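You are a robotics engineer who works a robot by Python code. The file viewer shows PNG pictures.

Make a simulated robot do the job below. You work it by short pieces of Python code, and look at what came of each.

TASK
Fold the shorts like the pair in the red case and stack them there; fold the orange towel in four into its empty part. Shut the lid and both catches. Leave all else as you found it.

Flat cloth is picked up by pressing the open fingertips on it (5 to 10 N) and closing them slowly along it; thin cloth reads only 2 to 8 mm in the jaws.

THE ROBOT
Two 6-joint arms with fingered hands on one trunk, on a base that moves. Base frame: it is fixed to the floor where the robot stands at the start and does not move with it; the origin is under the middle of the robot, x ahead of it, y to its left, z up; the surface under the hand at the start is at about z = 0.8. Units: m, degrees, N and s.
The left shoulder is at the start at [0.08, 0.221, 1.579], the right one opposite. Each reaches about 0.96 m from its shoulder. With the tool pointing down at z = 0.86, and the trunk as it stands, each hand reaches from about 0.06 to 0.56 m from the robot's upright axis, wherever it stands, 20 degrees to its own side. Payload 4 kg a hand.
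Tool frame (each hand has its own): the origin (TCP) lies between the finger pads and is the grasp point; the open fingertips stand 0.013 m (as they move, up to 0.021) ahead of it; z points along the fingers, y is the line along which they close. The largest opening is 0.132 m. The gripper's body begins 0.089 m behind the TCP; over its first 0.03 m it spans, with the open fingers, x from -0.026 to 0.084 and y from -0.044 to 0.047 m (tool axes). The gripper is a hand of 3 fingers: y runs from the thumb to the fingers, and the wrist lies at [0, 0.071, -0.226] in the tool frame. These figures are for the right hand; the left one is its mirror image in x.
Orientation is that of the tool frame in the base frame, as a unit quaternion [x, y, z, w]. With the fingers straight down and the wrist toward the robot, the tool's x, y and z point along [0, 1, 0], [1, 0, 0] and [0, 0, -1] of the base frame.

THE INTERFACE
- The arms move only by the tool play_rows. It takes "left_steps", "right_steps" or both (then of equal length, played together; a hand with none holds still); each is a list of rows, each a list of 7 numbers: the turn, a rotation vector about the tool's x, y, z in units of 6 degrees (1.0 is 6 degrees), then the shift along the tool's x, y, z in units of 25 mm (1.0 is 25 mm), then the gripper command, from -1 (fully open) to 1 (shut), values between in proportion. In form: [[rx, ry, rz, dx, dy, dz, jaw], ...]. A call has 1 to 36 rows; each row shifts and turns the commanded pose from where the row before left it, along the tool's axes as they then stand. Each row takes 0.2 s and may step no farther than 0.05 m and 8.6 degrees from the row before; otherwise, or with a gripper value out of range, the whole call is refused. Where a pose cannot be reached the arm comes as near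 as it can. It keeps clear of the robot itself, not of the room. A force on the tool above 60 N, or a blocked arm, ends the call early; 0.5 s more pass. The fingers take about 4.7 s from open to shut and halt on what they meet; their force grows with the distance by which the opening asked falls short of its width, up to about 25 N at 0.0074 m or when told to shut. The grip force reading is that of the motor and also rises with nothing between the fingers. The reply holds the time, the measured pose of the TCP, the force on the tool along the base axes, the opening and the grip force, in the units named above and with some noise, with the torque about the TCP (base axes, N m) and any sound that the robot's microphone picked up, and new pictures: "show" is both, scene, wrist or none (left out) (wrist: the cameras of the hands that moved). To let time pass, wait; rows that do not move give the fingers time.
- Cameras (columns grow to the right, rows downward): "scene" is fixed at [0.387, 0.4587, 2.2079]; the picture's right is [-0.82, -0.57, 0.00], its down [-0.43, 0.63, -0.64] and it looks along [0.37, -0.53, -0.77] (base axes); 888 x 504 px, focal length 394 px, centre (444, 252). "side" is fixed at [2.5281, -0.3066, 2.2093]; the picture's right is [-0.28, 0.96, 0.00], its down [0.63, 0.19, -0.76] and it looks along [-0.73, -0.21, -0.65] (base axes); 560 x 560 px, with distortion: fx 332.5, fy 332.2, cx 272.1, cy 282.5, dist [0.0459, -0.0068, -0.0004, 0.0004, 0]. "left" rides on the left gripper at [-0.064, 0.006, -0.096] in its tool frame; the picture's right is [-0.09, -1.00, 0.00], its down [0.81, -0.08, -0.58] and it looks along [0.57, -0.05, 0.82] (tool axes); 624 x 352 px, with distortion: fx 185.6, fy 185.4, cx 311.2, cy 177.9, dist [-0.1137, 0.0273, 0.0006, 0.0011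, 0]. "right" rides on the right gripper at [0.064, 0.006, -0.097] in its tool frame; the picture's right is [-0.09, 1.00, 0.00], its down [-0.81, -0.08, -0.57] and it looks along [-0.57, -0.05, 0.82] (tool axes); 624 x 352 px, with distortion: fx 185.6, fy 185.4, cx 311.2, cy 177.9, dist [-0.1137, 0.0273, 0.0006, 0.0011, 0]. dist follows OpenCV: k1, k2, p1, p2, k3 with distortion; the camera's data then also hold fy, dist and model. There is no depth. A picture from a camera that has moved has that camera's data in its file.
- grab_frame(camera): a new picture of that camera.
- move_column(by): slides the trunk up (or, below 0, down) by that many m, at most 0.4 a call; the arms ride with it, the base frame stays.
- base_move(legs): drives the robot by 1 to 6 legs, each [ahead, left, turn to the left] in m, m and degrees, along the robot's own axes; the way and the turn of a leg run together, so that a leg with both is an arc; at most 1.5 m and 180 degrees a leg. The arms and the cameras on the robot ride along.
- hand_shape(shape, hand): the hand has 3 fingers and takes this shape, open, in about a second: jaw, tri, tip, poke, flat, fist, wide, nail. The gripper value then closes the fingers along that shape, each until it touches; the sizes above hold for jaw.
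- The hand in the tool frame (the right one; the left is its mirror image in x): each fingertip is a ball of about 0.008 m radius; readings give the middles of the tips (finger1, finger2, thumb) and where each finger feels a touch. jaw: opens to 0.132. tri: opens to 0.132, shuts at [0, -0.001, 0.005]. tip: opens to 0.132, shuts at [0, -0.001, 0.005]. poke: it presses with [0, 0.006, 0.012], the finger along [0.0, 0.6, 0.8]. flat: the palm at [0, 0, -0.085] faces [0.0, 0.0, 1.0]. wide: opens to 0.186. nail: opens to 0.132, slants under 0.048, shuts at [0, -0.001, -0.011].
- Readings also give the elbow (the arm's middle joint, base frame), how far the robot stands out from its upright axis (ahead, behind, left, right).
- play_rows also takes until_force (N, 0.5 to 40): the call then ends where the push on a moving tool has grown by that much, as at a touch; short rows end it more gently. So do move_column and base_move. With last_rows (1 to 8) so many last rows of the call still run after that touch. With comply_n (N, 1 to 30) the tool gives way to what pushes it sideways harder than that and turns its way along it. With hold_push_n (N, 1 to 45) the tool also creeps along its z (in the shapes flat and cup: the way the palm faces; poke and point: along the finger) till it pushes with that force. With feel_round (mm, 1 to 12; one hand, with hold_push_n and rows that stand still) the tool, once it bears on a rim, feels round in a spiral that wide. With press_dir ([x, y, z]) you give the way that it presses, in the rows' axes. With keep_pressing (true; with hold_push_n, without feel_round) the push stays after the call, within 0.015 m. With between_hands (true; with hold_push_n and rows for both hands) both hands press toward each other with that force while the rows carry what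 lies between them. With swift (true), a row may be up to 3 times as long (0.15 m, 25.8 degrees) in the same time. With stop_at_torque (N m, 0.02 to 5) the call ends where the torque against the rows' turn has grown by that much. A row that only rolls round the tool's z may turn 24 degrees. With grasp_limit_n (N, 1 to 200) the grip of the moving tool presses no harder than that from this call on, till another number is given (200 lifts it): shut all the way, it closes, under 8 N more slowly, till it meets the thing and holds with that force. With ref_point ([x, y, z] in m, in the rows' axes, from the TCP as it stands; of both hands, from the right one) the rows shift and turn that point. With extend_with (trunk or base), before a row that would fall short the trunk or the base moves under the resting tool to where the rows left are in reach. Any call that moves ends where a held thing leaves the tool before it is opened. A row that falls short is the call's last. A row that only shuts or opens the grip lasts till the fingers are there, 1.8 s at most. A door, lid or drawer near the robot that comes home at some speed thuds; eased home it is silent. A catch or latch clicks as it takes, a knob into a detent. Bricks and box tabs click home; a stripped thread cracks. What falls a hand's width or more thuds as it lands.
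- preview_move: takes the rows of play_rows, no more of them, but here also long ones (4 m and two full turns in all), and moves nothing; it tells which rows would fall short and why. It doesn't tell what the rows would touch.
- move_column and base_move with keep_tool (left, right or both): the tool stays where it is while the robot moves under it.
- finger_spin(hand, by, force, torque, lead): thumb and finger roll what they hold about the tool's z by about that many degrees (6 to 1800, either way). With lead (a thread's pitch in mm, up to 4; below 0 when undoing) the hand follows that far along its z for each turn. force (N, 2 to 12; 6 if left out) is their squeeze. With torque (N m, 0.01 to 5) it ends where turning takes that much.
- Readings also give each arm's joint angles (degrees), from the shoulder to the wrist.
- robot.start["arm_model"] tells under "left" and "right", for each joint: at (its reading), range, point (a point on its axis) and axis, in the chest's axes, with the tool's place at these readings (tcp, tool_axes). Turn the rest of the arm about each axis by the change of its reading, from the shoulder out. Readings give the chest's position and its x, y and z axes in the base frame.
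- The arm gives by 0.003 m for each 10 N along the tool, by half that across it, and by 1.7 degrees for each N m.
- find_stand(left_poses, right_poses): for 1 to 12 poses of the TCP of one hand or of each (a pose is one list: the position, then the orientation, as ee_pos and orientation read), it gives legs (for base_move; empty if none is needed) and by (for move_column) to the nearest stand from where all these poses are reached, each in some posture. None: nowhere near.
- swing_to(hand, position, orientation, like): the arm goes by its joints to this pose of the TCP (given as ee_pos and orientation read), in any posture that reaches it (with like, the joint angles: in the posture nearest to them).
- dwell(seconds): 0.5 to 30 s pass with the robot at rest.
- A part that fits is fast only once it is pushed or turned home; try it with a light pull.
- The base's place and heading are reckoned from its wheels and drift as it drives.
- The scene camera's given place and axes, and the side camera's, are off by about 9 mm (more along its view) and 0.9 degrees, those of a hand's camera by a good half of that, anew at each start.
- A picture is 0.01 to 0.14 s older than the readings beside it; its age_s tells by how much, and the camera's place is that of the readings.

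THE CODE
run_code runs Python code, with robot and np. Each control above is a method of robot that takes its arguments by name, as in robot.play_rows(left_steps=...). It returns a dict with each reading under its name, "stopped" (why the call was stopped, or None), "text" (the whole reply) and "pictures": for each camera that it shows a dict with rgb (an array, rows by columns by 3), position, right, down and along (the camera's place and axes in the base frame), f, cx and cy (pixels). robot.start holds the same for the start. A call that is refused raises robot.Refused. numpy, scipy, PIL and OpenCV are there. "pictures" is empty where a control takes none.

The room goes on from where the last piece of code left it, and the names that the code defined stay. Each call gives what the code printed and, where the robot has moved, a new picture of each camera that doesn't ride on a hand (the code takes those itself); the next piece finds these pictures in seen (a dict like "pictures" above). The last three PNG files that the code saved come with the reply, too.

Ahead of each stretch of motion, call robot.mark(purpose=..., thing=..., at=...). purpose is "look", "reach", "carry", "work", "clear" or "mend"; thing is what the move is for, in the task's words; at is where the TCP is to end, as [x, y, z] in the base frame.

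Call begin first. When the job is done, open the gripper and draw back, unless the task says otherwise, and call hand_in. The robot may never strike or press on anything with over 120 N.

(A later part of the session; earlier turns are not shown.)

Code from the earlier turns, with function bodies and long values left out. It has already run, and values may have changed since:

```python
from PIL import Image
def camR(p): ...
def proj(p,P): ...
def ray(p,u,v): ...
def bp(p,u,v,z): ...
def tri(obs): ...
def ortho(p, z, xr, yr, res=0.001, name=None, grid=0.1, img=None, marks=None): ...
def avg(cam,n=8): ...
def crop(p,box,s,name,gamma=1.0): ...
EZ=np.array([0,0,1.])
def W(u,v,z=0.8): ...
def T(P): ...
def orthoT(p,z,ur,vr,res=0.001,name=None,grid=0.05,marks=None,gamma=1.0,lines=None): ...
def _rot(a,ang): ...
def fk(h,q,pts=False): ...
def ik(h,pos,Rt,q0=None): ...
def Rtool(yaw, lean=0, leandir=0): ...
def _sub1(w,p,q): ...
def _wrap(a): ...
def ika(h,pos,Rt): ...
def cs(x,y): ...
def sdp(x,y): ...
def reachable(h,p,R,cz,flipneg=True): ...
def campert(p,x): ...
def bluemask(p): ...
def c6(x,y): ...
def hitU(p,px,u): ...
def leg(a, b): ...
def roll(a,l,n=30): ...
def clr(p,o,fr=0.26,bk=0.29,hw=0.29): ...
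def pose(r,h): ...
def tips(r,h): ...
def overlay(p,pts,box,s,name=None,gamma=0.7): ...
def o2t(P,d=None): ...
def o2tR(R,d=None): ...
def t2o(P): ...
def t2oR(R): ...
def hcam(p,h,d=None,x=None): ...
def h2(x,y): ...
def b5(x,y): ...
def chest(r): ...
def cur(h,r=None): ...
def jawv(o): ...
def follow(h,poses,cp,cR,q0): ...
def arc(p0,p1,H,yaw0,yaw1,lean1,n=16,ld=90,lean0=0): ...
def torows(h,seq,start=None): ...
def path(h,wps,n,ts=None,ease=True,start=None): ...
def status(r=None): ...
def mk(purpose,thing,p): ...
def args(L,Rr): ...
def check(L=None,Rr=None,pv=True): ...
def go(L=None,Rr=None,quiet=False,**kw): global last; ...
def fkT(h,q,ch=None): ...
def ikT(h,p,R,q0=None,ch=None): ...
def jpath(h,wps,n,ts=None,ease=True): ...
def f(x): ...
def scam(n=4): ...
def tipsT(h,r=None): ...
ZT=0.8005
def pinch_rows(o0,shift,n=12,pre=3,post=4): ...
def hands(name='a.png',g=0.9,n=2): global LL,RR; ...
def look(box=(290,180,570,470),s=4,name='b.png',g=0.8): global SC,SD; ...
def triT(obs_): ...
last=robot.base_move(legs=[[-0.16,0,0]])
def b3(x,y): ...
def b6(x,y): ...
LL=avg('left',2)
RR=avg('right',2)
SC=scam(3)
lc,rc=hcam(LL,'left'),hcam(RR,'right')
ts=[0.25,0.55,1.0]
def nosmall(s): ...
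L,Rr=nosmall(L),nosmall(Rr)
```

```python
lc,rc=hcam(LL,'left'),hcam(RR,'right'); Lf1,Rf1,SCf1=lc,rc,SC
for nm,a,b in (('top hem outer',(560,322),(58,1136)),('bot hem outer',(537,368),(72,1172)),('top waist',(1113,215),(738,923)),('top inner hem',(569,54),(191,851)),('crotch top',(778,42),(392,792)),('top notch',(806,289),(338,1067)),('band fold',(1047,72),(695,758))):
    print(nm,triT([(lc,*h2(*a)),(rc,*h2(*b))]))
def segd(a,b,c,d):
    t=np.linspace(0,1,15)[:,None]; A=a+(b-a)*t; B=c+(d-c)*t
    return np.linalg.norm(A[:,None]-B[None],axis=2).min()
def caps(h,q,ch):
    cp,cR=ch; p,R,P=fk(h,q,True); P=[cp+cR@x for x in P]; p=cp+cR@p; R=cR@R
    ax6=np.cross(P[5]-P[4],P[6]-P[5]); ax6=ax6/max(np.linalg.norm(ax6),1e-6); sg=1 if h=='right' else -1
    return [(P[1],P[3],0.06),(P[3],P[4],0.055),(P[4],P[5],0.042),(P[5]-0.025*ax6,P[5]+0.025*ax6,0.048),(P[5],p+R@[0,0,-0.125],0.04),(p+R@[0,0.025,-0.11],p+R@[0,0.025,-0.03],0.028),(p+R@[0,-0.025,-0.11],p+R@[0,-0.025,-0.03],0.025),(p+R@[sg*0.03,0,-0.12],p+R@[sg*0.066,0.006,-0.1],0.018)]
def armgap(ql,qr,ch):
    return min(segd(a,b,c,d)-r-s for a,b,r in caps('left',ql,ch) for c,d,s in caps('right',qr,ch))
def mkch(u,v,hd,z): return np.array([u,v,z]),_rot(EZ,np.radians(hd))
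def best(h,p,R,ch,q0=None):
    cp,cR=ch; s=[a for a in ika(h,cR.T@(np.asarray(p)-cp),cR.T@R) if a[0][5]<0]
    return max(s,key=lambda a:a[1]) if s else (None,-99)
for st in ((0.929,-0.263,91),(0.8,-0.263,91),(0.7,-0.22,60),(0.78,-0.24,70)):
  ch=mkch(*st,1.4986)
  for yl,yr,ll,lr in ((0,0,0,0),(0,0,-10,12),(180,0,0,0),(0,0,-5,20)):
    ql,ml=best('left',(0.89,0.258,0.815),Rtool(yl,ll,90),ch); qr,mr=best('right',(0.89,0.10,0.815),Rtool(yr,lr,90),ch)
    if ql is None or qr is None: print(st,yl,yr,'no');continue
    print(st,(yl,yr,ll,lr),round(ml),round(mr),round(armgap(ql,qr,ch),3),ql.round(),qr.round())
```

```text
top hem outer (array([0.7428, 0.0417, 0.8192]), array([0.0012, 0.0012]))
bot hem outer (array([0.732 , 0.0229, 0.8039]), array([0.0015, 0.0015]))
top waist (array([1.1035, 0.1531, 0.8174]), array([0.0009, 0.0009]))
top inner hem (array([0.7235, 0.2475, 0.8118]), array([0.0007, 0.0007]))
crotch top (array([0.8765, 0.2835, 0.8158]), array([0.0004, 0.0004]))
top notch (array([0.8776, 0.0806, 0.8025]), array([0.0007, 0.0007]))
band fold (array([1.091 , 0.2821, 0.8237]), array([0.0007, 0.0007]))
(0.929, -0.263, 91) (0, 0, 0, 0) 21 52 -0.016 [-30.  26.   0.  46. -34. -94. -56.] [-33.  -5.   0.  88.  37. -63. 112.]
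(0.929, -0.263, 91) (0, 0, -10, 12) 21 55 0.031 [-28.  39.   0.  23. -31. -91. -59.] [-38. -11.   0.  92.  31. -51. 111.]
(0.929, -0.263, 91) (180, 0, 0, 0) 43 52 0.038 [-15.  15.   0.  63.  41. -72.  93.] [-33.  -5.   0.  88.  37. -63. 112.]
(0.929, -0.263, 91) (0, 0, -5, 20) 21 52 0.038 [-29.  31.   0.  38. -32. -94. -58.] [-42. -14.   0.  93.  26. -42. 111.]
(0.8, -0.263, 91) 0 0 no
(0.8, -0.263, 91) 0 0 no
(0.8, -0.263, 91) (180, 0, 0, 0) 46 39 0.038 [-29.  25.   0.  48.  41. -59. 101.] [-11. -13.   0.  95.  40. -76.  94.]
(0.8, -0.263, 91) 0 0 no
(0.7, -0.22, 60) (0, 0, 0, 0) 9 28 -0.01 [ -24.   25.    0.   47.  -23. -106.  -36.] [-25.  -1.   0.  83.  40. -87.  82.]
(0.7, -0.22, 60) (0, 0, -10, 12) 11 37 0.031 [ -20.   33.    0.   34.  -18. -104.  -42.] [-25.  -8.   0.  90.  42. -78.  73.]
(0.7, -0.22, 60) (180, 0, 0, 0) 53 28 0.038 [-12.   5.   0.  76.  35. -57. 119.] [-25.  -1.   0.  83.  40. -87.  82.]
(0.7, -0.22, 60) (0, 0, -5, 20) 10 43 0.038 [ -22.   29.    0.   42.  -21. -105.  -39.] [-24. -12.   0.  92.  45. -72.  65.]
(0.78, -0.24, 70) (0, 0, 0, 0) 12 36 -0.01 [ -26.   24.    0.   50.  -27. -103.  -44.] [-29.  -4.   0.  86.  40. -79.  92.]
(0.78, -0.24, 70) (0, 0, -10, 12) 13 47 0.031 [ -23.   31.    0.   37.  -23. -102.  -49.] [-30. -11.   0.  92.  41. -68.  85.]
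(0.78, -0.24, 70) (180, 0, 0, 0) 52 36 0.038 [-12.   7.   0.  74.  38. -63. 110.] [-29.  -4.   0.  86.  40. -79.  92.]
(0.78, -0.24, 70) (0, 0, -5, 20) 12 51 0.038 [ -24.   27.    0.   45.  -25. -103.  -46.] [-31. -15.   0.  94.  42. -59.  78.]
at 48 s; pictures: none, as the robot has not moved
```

```python
ch=chest(last)
def rep(pl,Rl,pr,Rr_,ch,tag=''):
    ql,ml=best('left',pl,Rl,ch); qr,mr=best('right',pr,Rr_,ch)
    if ql is None or qr is None: print(tag,'no',ml,mr); return
    print(tag,round(ml),round(mr),round(armgap(ql,qr,ch),3),ql.round(),qr.round())
for yl,yr,ll,lr in ((20,-5,-4,10),(20,0,0,12),(25,0,0,10),(15,0,-6,12),(25,-10,0,8)):
    rep((0.891,0.255,0.815),Rtool(yl,ll,90),(0.891,0.11,0.815),Rtool(yr,lr,90),ch,str((yl,yr,ll,lr)))
GL,GR=Rtool(20,-4,90),Rtool(-5,10,90)
def pair(c,rot,lean,d=0.145):
    Q=_rot(EZ,np.radians(rot)); Lm=_rot(Q@np.array([0,-1.,0]),np.radians(lean)) # tips swing toward Q@u
    Lm=_rot(np.cross([0,0,-1.],Q@np.array([1.,0,0])),np.radians(lean))
    a=Q@np.array([0,d/2,0]); c=np.array(c,float)
    return c+a,Lm@Q@GL,c-a,Lm@Q@GR
for cz in (1.5,1.58):
    ch2=mkch(0.929,-0.263,91,cz)
    for c,rot,lean in (((0.891,0.18,0.95),0,0),((0.9,0.2,1.03),20,10),((0.91,0.22,1.08),45,25),((0.93,0.24,1.11),90,30),((0.93,0.24,1.11),90,45)):
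        rep(*pair(c,rot,lean),ch2,str((cz,c,rot,lean)))
ch3=mkch(1.22,-0.263,91,1.58)
for c,lean in (((1.29,0.26,1.11),40),((1.29,0.26,1.0),20),((1.29,0.26,1.0),30),((1.29,0.16,0.93),20),((1.29,0.075,0.86),20),((1.29,0.075,0.86),10)):
    rep(*pair(c,90,lean),ch3,str((c,lean)))
L=jpath('left',[((0.83,0.17,0.9),Rtool(100,15,90),0.06),((0.891,0.255,0.865),GL,0.06)],28); Rr=jpath('right',[((0.891,0.11,0.865),GR,0.06)],28)
check(L,Rr); print(min(p[2] for p,R,o in L+Rr))
```

```text
(20, -5, -4, 10) 15 57 0.013 [-28.  42.   0.  17. -24. -93. -38.] [-35.  -9.   0.  90.  31. -51. 115.]
(20, 0, 0, 12) 17 56 0.012 [-29.  33.   0.  34. -26. -98. -39.] [-35.  -9.   0.  91.  32. -52. 109.]
(25, 0, 0, 10) 16 57 0.014 [-29.  35.   0.  31. -23. -99. -35.] [-34.  -8.   0.  90.  33. -54. 109.]
(15, 0, -6, 12) no -99 56.40072658230639
(25, -10, 0, 8) 16 51 0.006 [-29.  35.   0.  31. -23. -99. -35.] [-35.  -9.   0.  90.  30. -49. 121.]
(1.5, (0.891, 0.18, 0.95), 0, 0) -11 32 -0.015 [ -28.   26.    0.   69.  -30. -126.  -55.] [-37. -11.   0. 115.  25. -70. 128.]
(1.5, (0.9, 0.2, 1.03), 20, 10) -25 16 0.009 [ -21.   26.    0.   83.  -16. -140.  -43.] [-31.  -3.   0. 122.  27. -99. 112.]
(1.5, (0.91, 0.22, 1.08), 45, 25) -27 -5 0.013 [ -13.   20.    0.  102.   10. -142.  -12.] [ -30.    3.    0.  126.   21. -120.   86.]
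(1.5, (0.93, 0.24, 1.11), 90, 30) -18 -22 0.013 [ -17.   11.    0.  120.   24. -133.   47.] [ -14.   10.    0.  121.   20. -137.   27.]
(1.5, (0.93, 0.24, 1.11), 90, 45) -3 -7 0.013 [ -20.    2.    0.  128.   15. -118.   39.] [ -17.    1.    0.  129.   11. -122.   21.]
(1.58, (0.891, 0.18, 0.95), 0, 0) 3 45 0.002 [ -28.   29.    0.   51.  -26. -112.  -47.] [-37. -11.   0. 102.  28. -58. 121.]
(1.58, (0.9, 0.2, 1.03), 20, 10) -12 28 0.013 [ -21.   25.    0.   72.  -13. -127.  -39.] [-32.  -7.   0. 112.  27. -87. 106.]
(1.58, (0.91, 0.22, 1.08), 45, 25) -15 9 0.013 [ -13.   16.    0.   93.    8. -130.  -14.] [ -30.   -3.    0.  117.   19. -106.   81.]
(1.58, (0.93, 0.24, 1.11), 90, 30) -5 -9 0.013 [ -17.    5.    0.  113.   21. -120.   41.] [ -14.    4.    0.  114.   16. -124.   22.]
(1.58, (0.93, 0.24, 1.11), 90, 45) 11 7 0.013 [ -20.   -4.    0.  119.   13. -104.   36.] [ -17.   -5.    0.  120.    9. -108.   18.]
((1.29, 0.26, 1.11), 40) 8 -1 0.013 [ -28.    6.    0.  110.   14. -107.   45.] [  -4.   -1.    0.  117.   12. -116.    8.]
((1.29, 0.26, 1.0), 20) 7 -3 0.012 [ -23.   14.    0.   83.   23. -108.   43.] [  -3.    8.    0.   91.   14. -118.    8.]
((1.29, 0.26, 1.0), 30) 16 6 0.012 [-25.   8.   0.  90.  18. -99.  41.] [  -4.    2.    0.   98.   12. -109.    6.]
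((1.29, 0.16, 0.93), 20) 17 6 0.012 [-29.   0.   0.  89.  23. -98.  45.] [  -5.   -7.    0.   96.   13. -109.    7.]
((1.29, 0.075, 0.86), 20) 31 20 0.012 [-37.  -8.   0.  86.  24. -84.  47.] [ -6. -17.   0.  93.  13. -95.   6.]
((1.29, 0.075, 0.86), 10) 21 9 0.012 [-33.  -3.   0.  80.  29. -94.  46.] [  -5.  -11.    0.   88.   15. -106.    7.]
left margin [22, 25, 28, 31, 35, 31, 25, 18, 12, 6, 1, -2, -4, -4, -4, -4, -4, -4, -3, -3, -2, -1, 0, 1, 2, 3, 4, 5] maxstep mm 31 deg 8.7 dq 7.0 qend [ -28.   31.    0.   46.  -26. -110.  -46.]
right margin [26, 26, 27, 28, 29, 30, 31, 32, 34, 35, 36, 38, 39, 40, 42, 43, 44, 44, 45, 45, 45, 46, 46, 46, 46, 46, 47, 47] maxstep mm 9 deg 2.1 dq 4.0 qend [-35. -10.   0. 100.  28. -58. 120.]
left hand would fall short: row 12, 13, 14, 15, 16, 17, 18, 19, 20, 21, 22, 23, 24, 25, 26, 27, 28 (row 12: joint 5 at its end (1 is at the shoulder); short by 0.011 m and 3.0 degrees; another posture of the arm reaches the last pose; with extend_with the robot looks for a place from which the rows are in reach)
0.8530299075344978
at 48 s; pictures: scene, side
```

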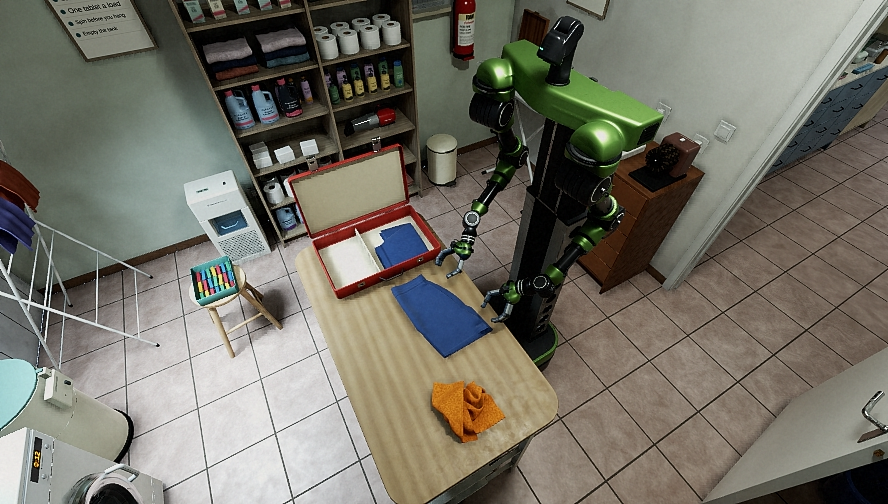

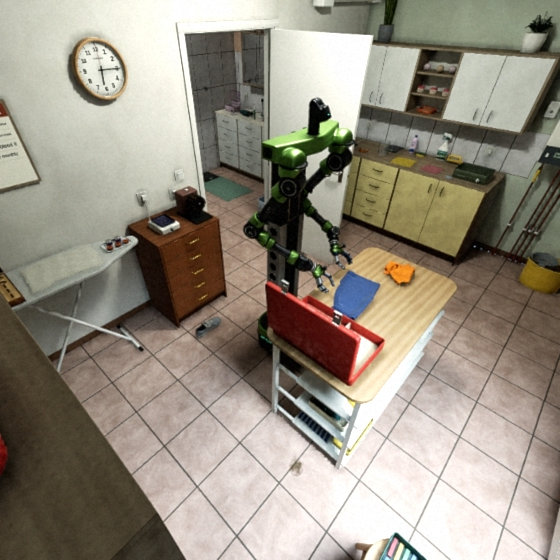

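```python
def Ry(deg): return _rot(EZ,np.radians(deg))
def leanR(lean,d):
    v=np.array([np.cos(np.radians(d)),np.sin(np.radians(d)),0]); return _rot(np.cross([0,0,-1.],v),np.radians(lean))
def needlean(h,p,R,ch,mg=6):
    sh=ch[0]+ch[1]@np.array([0.08,0.221 if h=='left' else -0.221,0]); al=np.degrees(np.arctan2(p[1]-sh[1],p[0]-sh[0]))
    for l in range(0,70,5):
        q,m=best(h,p,leanR(l,al)@R,ch)
        if m>=mg: return l,q,al
    return 99,None,al
D=0.15
keys_=[((0.891,0.183,0.815),0,mkch(0.929,-0.263,91,1.5)),((0.9,0.2,1.0),10,mkch(0.929,-0.263,91,1.585)),((0.91,0.22,1.07),45,mkch(0.929,-0.263,91,1.585)),((0.95,0.24,1.09),90,mkch(0.929,-0.263,91,1.585)),((1.29,0.25,1.09),90,mkch(1.25,-0.263,91,1.585)),((1.29,0.25,0.99),90,mkch(1.25,-0.263,91,1.585)),((1.29,0.07,0.865),90,mkch(1.25,-0.263,91,1.585))]
tab={}
for h,sg,ths in (('left',1,(0,30,60,90,110,130,150)),('right',-1,(-50,-30,0,30,90,150,180))):
    for th in ths:
        o=[needlean(h,np.array(c)+Ry(rot)@np.array([0,sg*D/2,0]),Ry(rot)@Rtool(th),ch_) for c,rot,ch_ in keys_]
        tab[h,th]=o; print(h,th,[a[0] for a in o],[None if a[1] is None else round(a[1][6]) for a in o])
for tl in (60,90,110,130):
    for tr in (-50,-30,0,180):
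        print(tl,tr,[None if a[1] is None or b[1] is None else round(float(armgap(a[1],b[1],k[2])),3) for a,b,k in zip(tab['left',tl],tab['right',tr],keys_)])
```

```text
left 0 [0, 10, 40, 45, 45, 30, 5] [-56, -56, -22, 16, 17, 18, 29]
left 30 [0, 25, 40, 35, 35, 15, 0] [-31, -25, 2, 44, 45, 48, 54]
left 60 [0, 30, 40, 15, 10, 0, 0] [-6, 1, 26, 81, 85, 80, 76]
left 90 [0, 25, 25, 0, 0, 0, 0] [17, 26, 57, 113, 114, 104, 99]
left 110 [0, 15, 5, 0, 0, 0, 0] [34, 47, 86, 130, 131, 123, 120]
left 130 [0, 0, 0, 0, 0, 0, 0] [51, 70, 104, 149, 150, 144, 151]
left 150 [0, 0, 0, 20, 30, 20, 5] [68, 87, 121, 166, 165, 164, -166]
right -50 [30, 0, 0, 25, 30, 10, 0] [-49, 163, 121, 62, 57, 60, 58]
right -30 [0, 0, 0, 35, 40, 25, 0] [149, 138, 105, 40, 35, 36, 43]
right 0 [0, 0, 20, 45, 45, 30, 10] [111, 109, 68, 12, 10, 11, 16]
right 30 [0, 0, 35, 45, 45, 30, 10] [86, 86, 35, -10, -12, -13, -5]
right 90 [10, 30, 40, 20, 20, 0, 0] [34, 21, -13, -72, -74, -75, -54]
right 150 [15, 30, 20, 0, 0, 0, 0] [-14, -25, -71, -132, -135, -126, -98]
right 180 [5, 15, 0, 0, 0, 0, 0] [-42, -57, -108, -162, -165, -161, -133]
60 -50 [0.073, 0.011, 0.027, 0.066, 0.065, 0.056, 0.048]
60 -30 [0.036, -0.009, 0.02, 0.061, 0.057, 0.042, 0.035]
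60 0 [0.022, -0.02, 0.025, 0.056, 0.053, 0.039, 0.026]
60 180 [0.007, -0.03, 0.015, 0.078, 0.075, 0.065, 0.065]
90 -50 [0.07, 0.018, 0.039, 0.058, 0.058, 0.055, 0.057]
90 -30 [0.037, 0.024, 0.044, 0.05, 0.053, 0.039, 0.037]
90 0 [0.016, -0.006, 0.043, 0.063, 0.06, 0.042, 0.024]
90 180 [-0.004, -0.009, 0.048, 0.061, 0.061, 0.061, 0.061]
110 -50 [0.072, 0.034, 0.054, 0.06, 0.06, 0.054, 0.057]
110 -30 [0.035, 0.023, 0.035, 0.054, 0.058, 0.042, 0.035]
110 0 [0.018, -0.004, 0.05, 0.07, 0.067, 0.048, 0.027]
110 180 [-0.015, -0.01, 0.048, 0.063, 0.063, 0.063, 0.063]
130 -50 [0.077, 0.058, 0.058, 0.064, 0.066, 0.056, 0.058]
130 -30 [0.037, 0.037, 0.037, 0.06, 0.062, 0.048, 0.037]
130 0 [0.023, 0.023, 0.061, 0.074, 0.071, 0.052, 0.033]
130 180 [-0.018, -0.008, 0.047, 0.065, 0.064, 0.065, 0.068]
at 48 s; pictures: none, as the robot has not moved
```

```python
GL,GR=Rtool(155),Rtool(-18); OP=0.06
pL=np.array([0.893,0.249,0.862]); pR=np.array([0.891,0.113,0.862])
rep(pL-[0,0,0.047],GL,pR-[0,0,0.047],GR,chest(last))
L=path('left',[((0.83,0.15,0.895),Rtool(168,20,90),OP),(pL,GL,OP)],16); Rr=path('right',[((0.96,0.09,0.89),Rtool(-8,25,90),OP),(pR,GR,OP)],16)
check(L,Rr)
L2_=L+[(pL-[0,0,0.047],GL,OP)]; R2_=Rr+[(pR-[0,0,0.047],GR,OP)]; check(L2_,R2_)
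```

```text
29 41 0.022 [-16.  21.   0.  54.  39. -86.  72.] [-33.  -5.   0.  88.  29. -53. 131.]
left margin [20, 22, 24, 27, 30, 32, 33, 35, 37, 32, 28, 25, 24, 23, 22, 22] maxstep mm 21 deg 4.6 dq 10.0 qend [-16.  19.   0.  66.  39. -93.  78.]
right margin [25, 26, 28, 29, 31, 33, 33, 34, 35, 36, 38, 41, 41, 39, 38, 37] maxstep mm 13 deg 4.5 dq 13.0 qend [-33.  -7.   0.  97.  27. -60. 135.]
every row is in reach
left margin [20, 22, 24, 27, 30, 32, 33, 35, 37, 32, 28, 25, 24, 23, 22, 22, 29] maxstep mm 47 deg 4.6 dq 12.0 qend [-16.  21.   0.  54.  39. -86.  72.]
right margin [25, 26, 28, 29, 31, 33, 33, 34, 35, 36, 38, 41, 41, 39, 38, 37, 41] maxstep mm 47 deg 4.5 dq 13.0 qend [-33.  -5.   0.  88.  29. -53. 131.]
every row is in reach
at 48 s; pictures: scene, side
```

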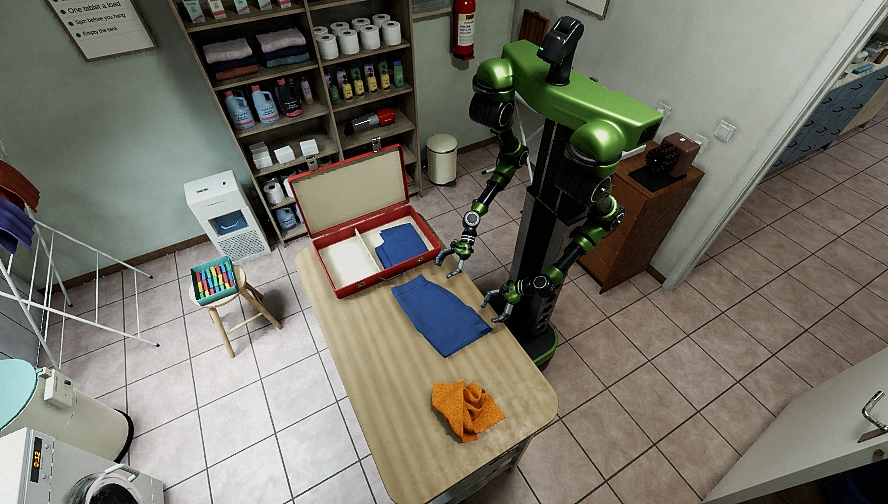

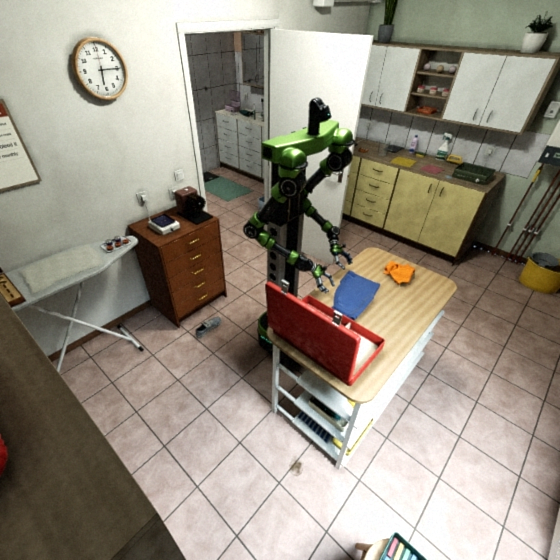

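```python
def gaps(L,Rr):
    ch=chest(last)
    a=follow('left',[(p,R) for p,R,o in L],*ch,last['left_joint angles']); b=follow('right',[(p,R) for p,R,o in Rr],*ch,last['right_joint angles'])
    return [None if x[0] is None or y[0] is None else round(float(armgap(x[0],y[0],ch))*1000) for x,y in zip(a,b)]
pL[2]=pR[2]=0.85
L=path('left',[((0.83,0.15,0.895),Rtool(168,20,90),OP),(pL,GL,OP)],16); Rr=path('right',[((0.96,0.09,0.89),Rtool(-8,25,90),OP),(pR,GR,OP)],16)
print(gaps(L,Rr))
mk('reach','the shorts',pL)
go(L,Rr); hands()
tp=tipsT('left')+tipsT('right')
a=orthoT(hcam(LL,'left'),ZT+0.008,(0.78,1.0),(0.02,0.32),0.0005,marks=tp,grid=0.02)
b=orthoT(hcam(RR,'right'),ZT+0.005,(0.78,1.0),(0.02,0.32),0.0005,marks=tp,grid=0.02)
Image.fromarray(np.hstack([a,b])).save('b.png')
```

```text
[167, 155, 141, 124, 106, 87, 67, 50, 36, 28, 28, 20, 13, 12, 16, 22]
t=51.7 stopped=None
left T[0.894  0.2493 0.8499] y[-0.91  0.42 -0.  ] z[ 0. -0. -1.] F[-0.3 -0.3  0.2] open 0.0592 gf 0.1 q[-16.2, 18.3, 0.0, 64.9, 39.4, -91.5, 77.6]
right T[0.8908 0.1142 0.8484] y[ 0.95 -0.31  0.01] z[ 0.01  0.   -1.  ] F[ 0.3 -0.1  0.3] open 0.0592 gf 0.1 q[-33.4, -7.0, 0.0, 95.5, 26.7, -57.7, 135.1]
left joints allow a turn about the tool's z of: [140.0, -80.0]
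right joints allow a turn about the tool's z of: [20.0, -100.0]
at 52 s; pictures: scene, side, a.png, b.png
```

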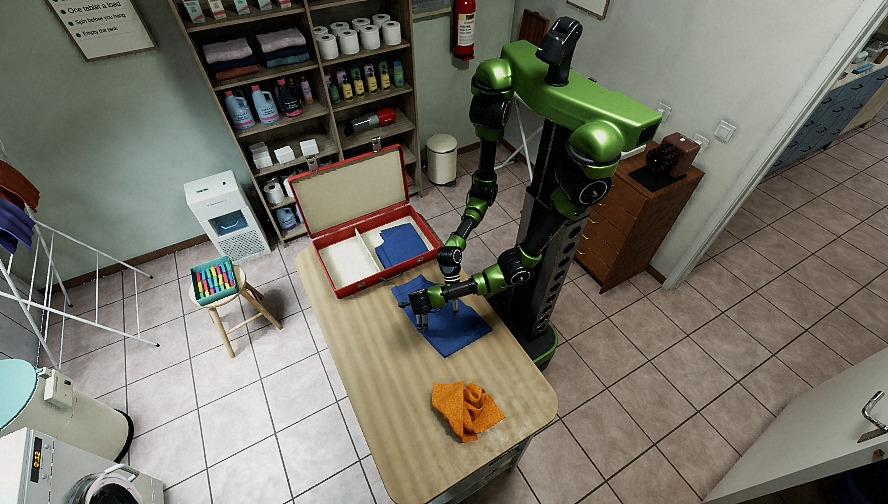

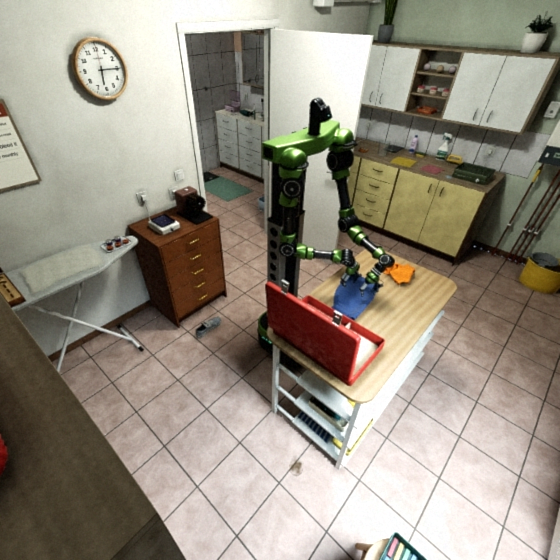

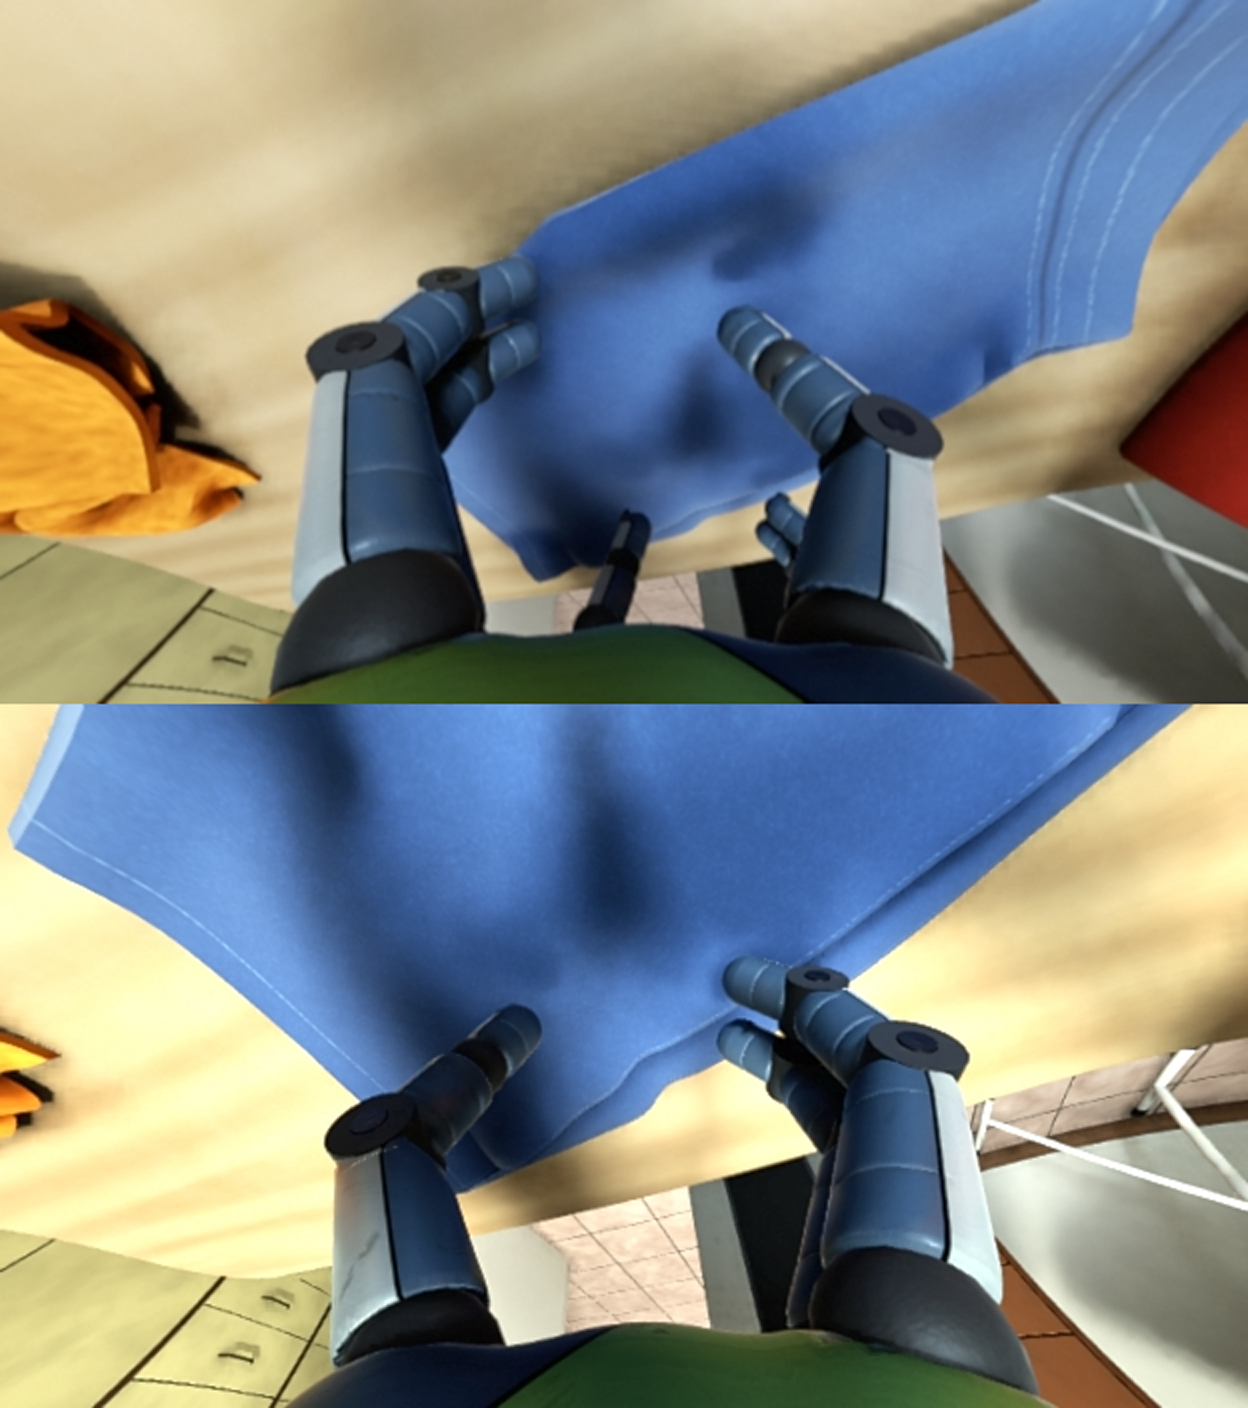

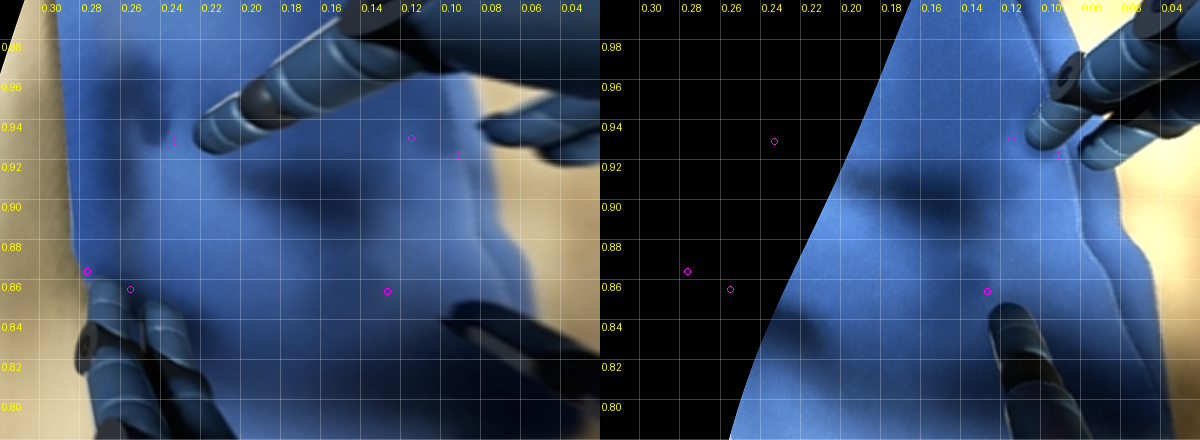

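```python
pL=np.array([0.894,0.247,ZT+0.02]); pR=np.array([0.891,0.113,ZT+0.02])
mk('work','the shorts',pL-[0,0,0.006])
go(path('left',[(pL,GL,None)],3),path('right',[(pR,GR,None)],3),quiet=True)
rows=pinch_rows(OP,0.0,n=14)
last=robot.play_rows(left_steps=rows,right_steps=rows,hold_push_n=8); JAW={'left':0,'right':0}
status(); print(last['left_fingertips'],last['right_fingertips']); hands(); look((350,250,520,380),6)
```

```text
t=61.9 stopped=None
left T[0.8941 0.2475 0.8151] y[-0.91  0.43  0.  ] z[-0.  0. -1.] F[-0.1 -1.6  8. ] open 0.0133 gf 25.1 q[-16.3, 20.1, 0.0, 56.1, 39.1, -86.0, 73.3]
right T[0.8912 0.1135 0.8148] y[ 0.95 -0.3  -0.  ] z[-0. -0. -1.] F[1.6 0.3 8.4] open 0.0136 gf 25.0 q[-33.0, -6.0, 0.0, 88.7, 29.7, -52.8, 130.5]
left_mean force: [-0.93, 0.0, 7.13]
right_mean force: [0.84, -0.23, 7.34]
left joints allow a turn about the tool's z of: [150.0, -80.0]
right joints allow a turn about the tool's z of: [20.0, -110.0]
[[-0.0123, 0.0098, 0.0029], [0.0119, 0.0089, 0.0039], [-0.0003, -0.0092, 0.0011]] [[0.0117, 0.01, 0.0028], [-0.0112, 0.01, 0.003], [0.0003, -0.0082, 0.0002]]
at 64 s; pictures: scene, side, a.png, b.png
```

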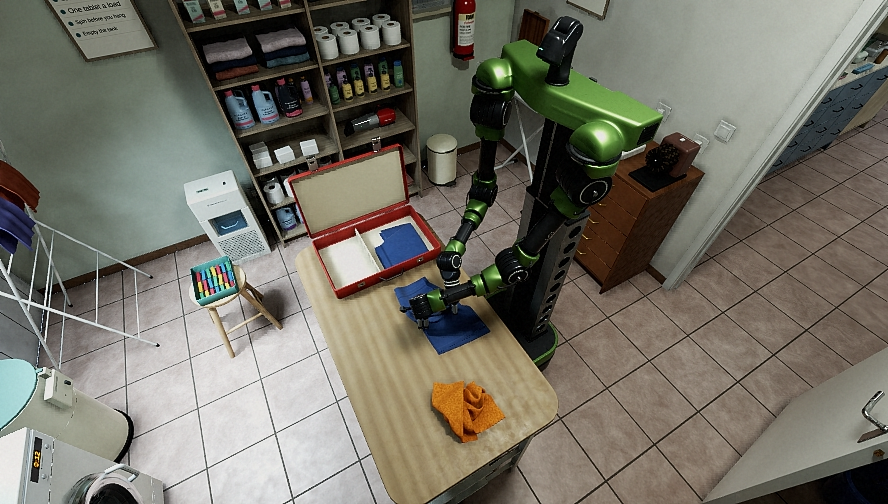

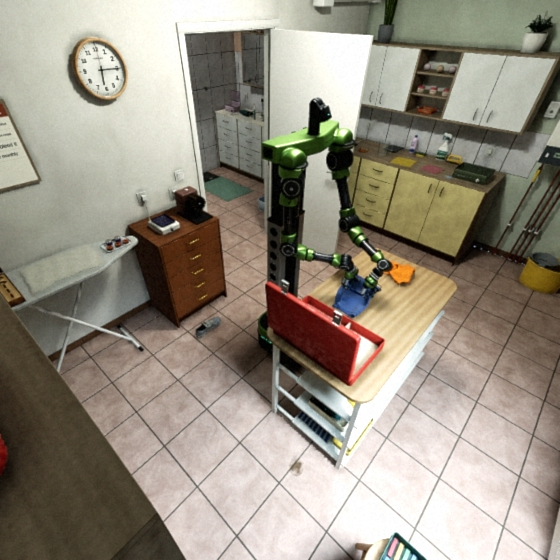

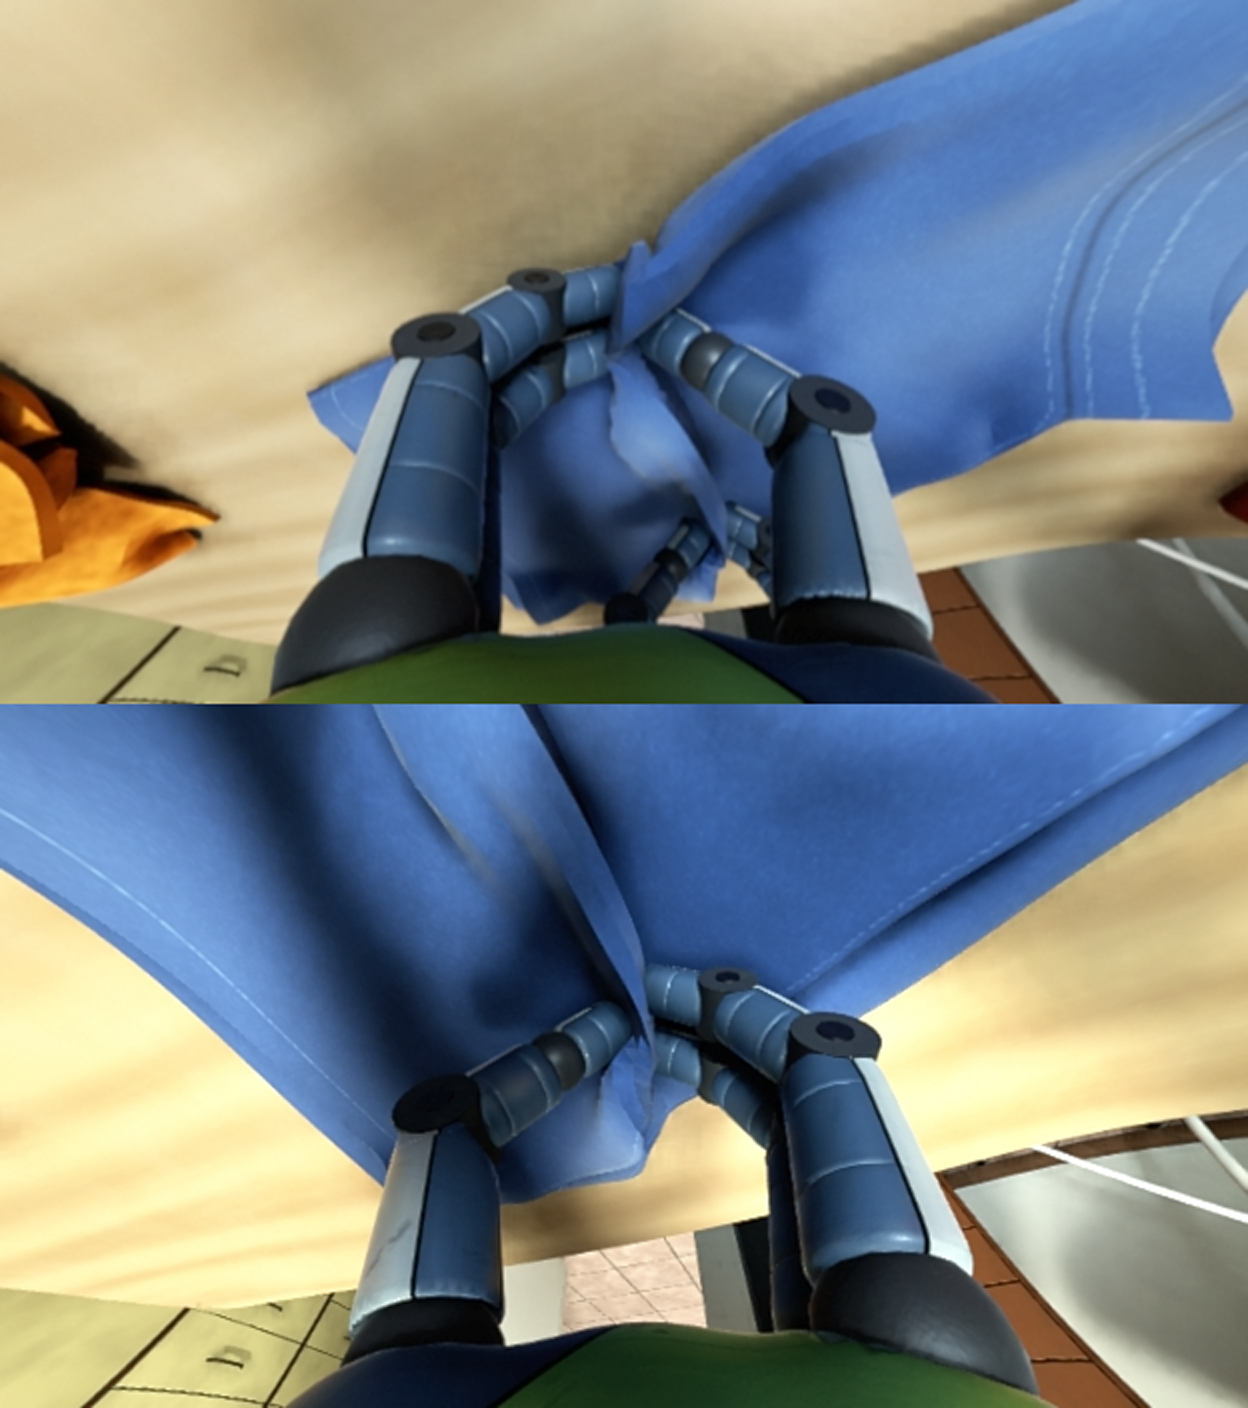

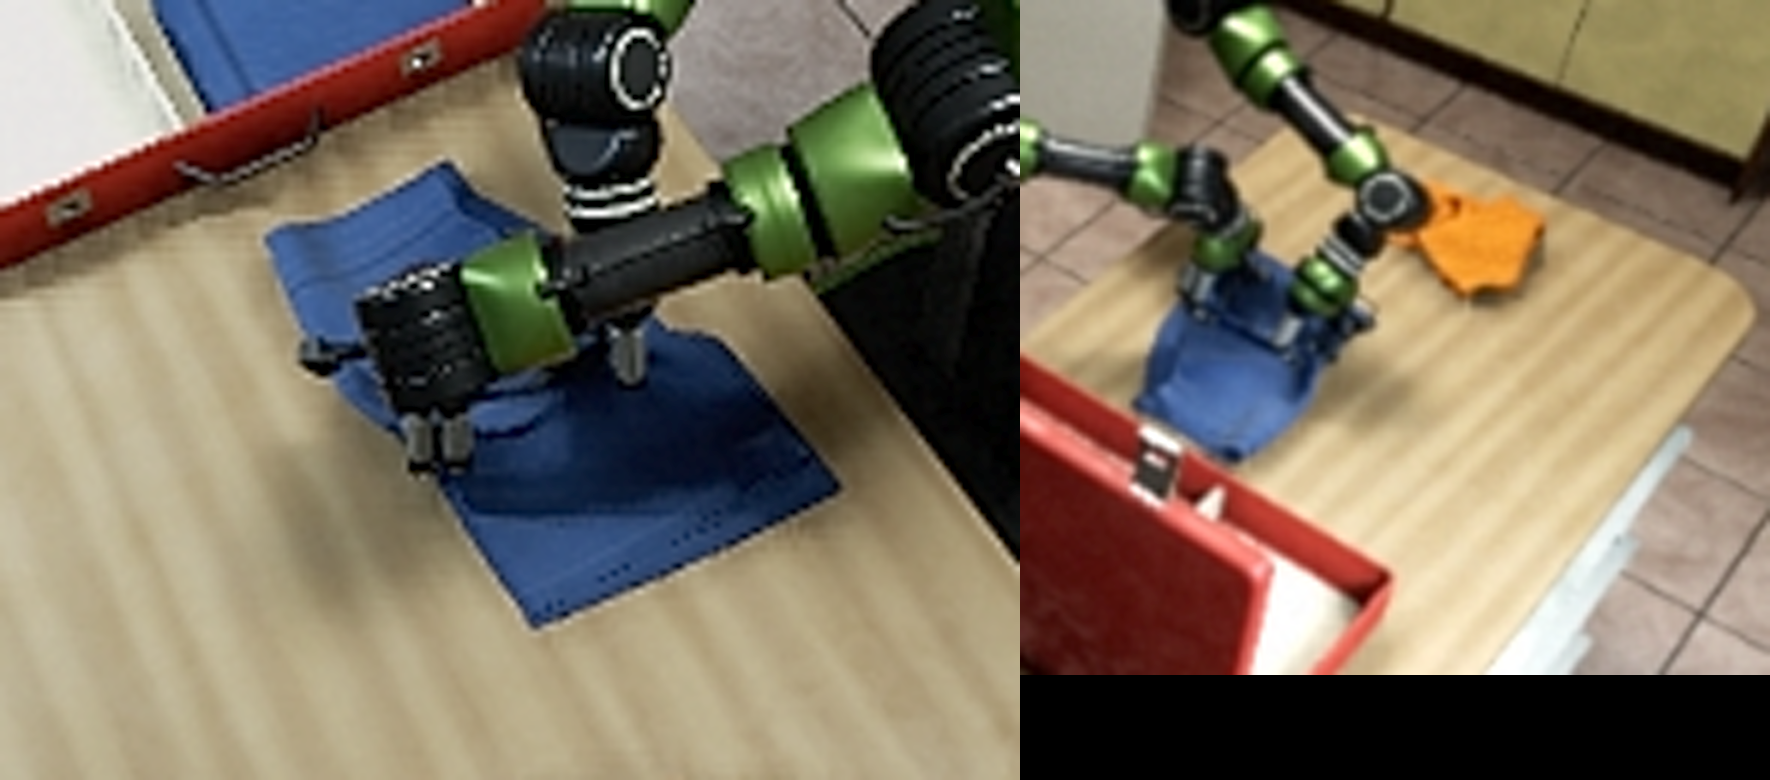

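```python
mk('carry','the shorts',pL+[0,0,0.08])
last=robot.move_column(by=0.085); status(); print(chest(last)[0]); look((350,250,520,380),6); hands()
```

```text
t=65.1 stopped=None
left T[0.8935 0.2473 0.8964] y[-0.91  0.42  0.  ] z[-0.  0. -1.] F[ 0.2 -0.2 -0.6] open 0.0123 gf 24.7 q[-16.4, 20.0, 0.0, 55.7, 39.1, -85.4, 72.9]
right T[0.8913 0.1127 0.8966] y[ 0.95 -0.3  -0.  ] z[-0. -0. -1.] F[ 0.2  0.9 -0.7] open 0.0133 gf 24.9 q[-33.1, -6.1, 0.0, 88.3, 29.8, -52.5, 130.4]

[ 0.92939476 -0.26594842  1.5838    ]
at 67 s; pictures: scene, side, b.png, a.png
```

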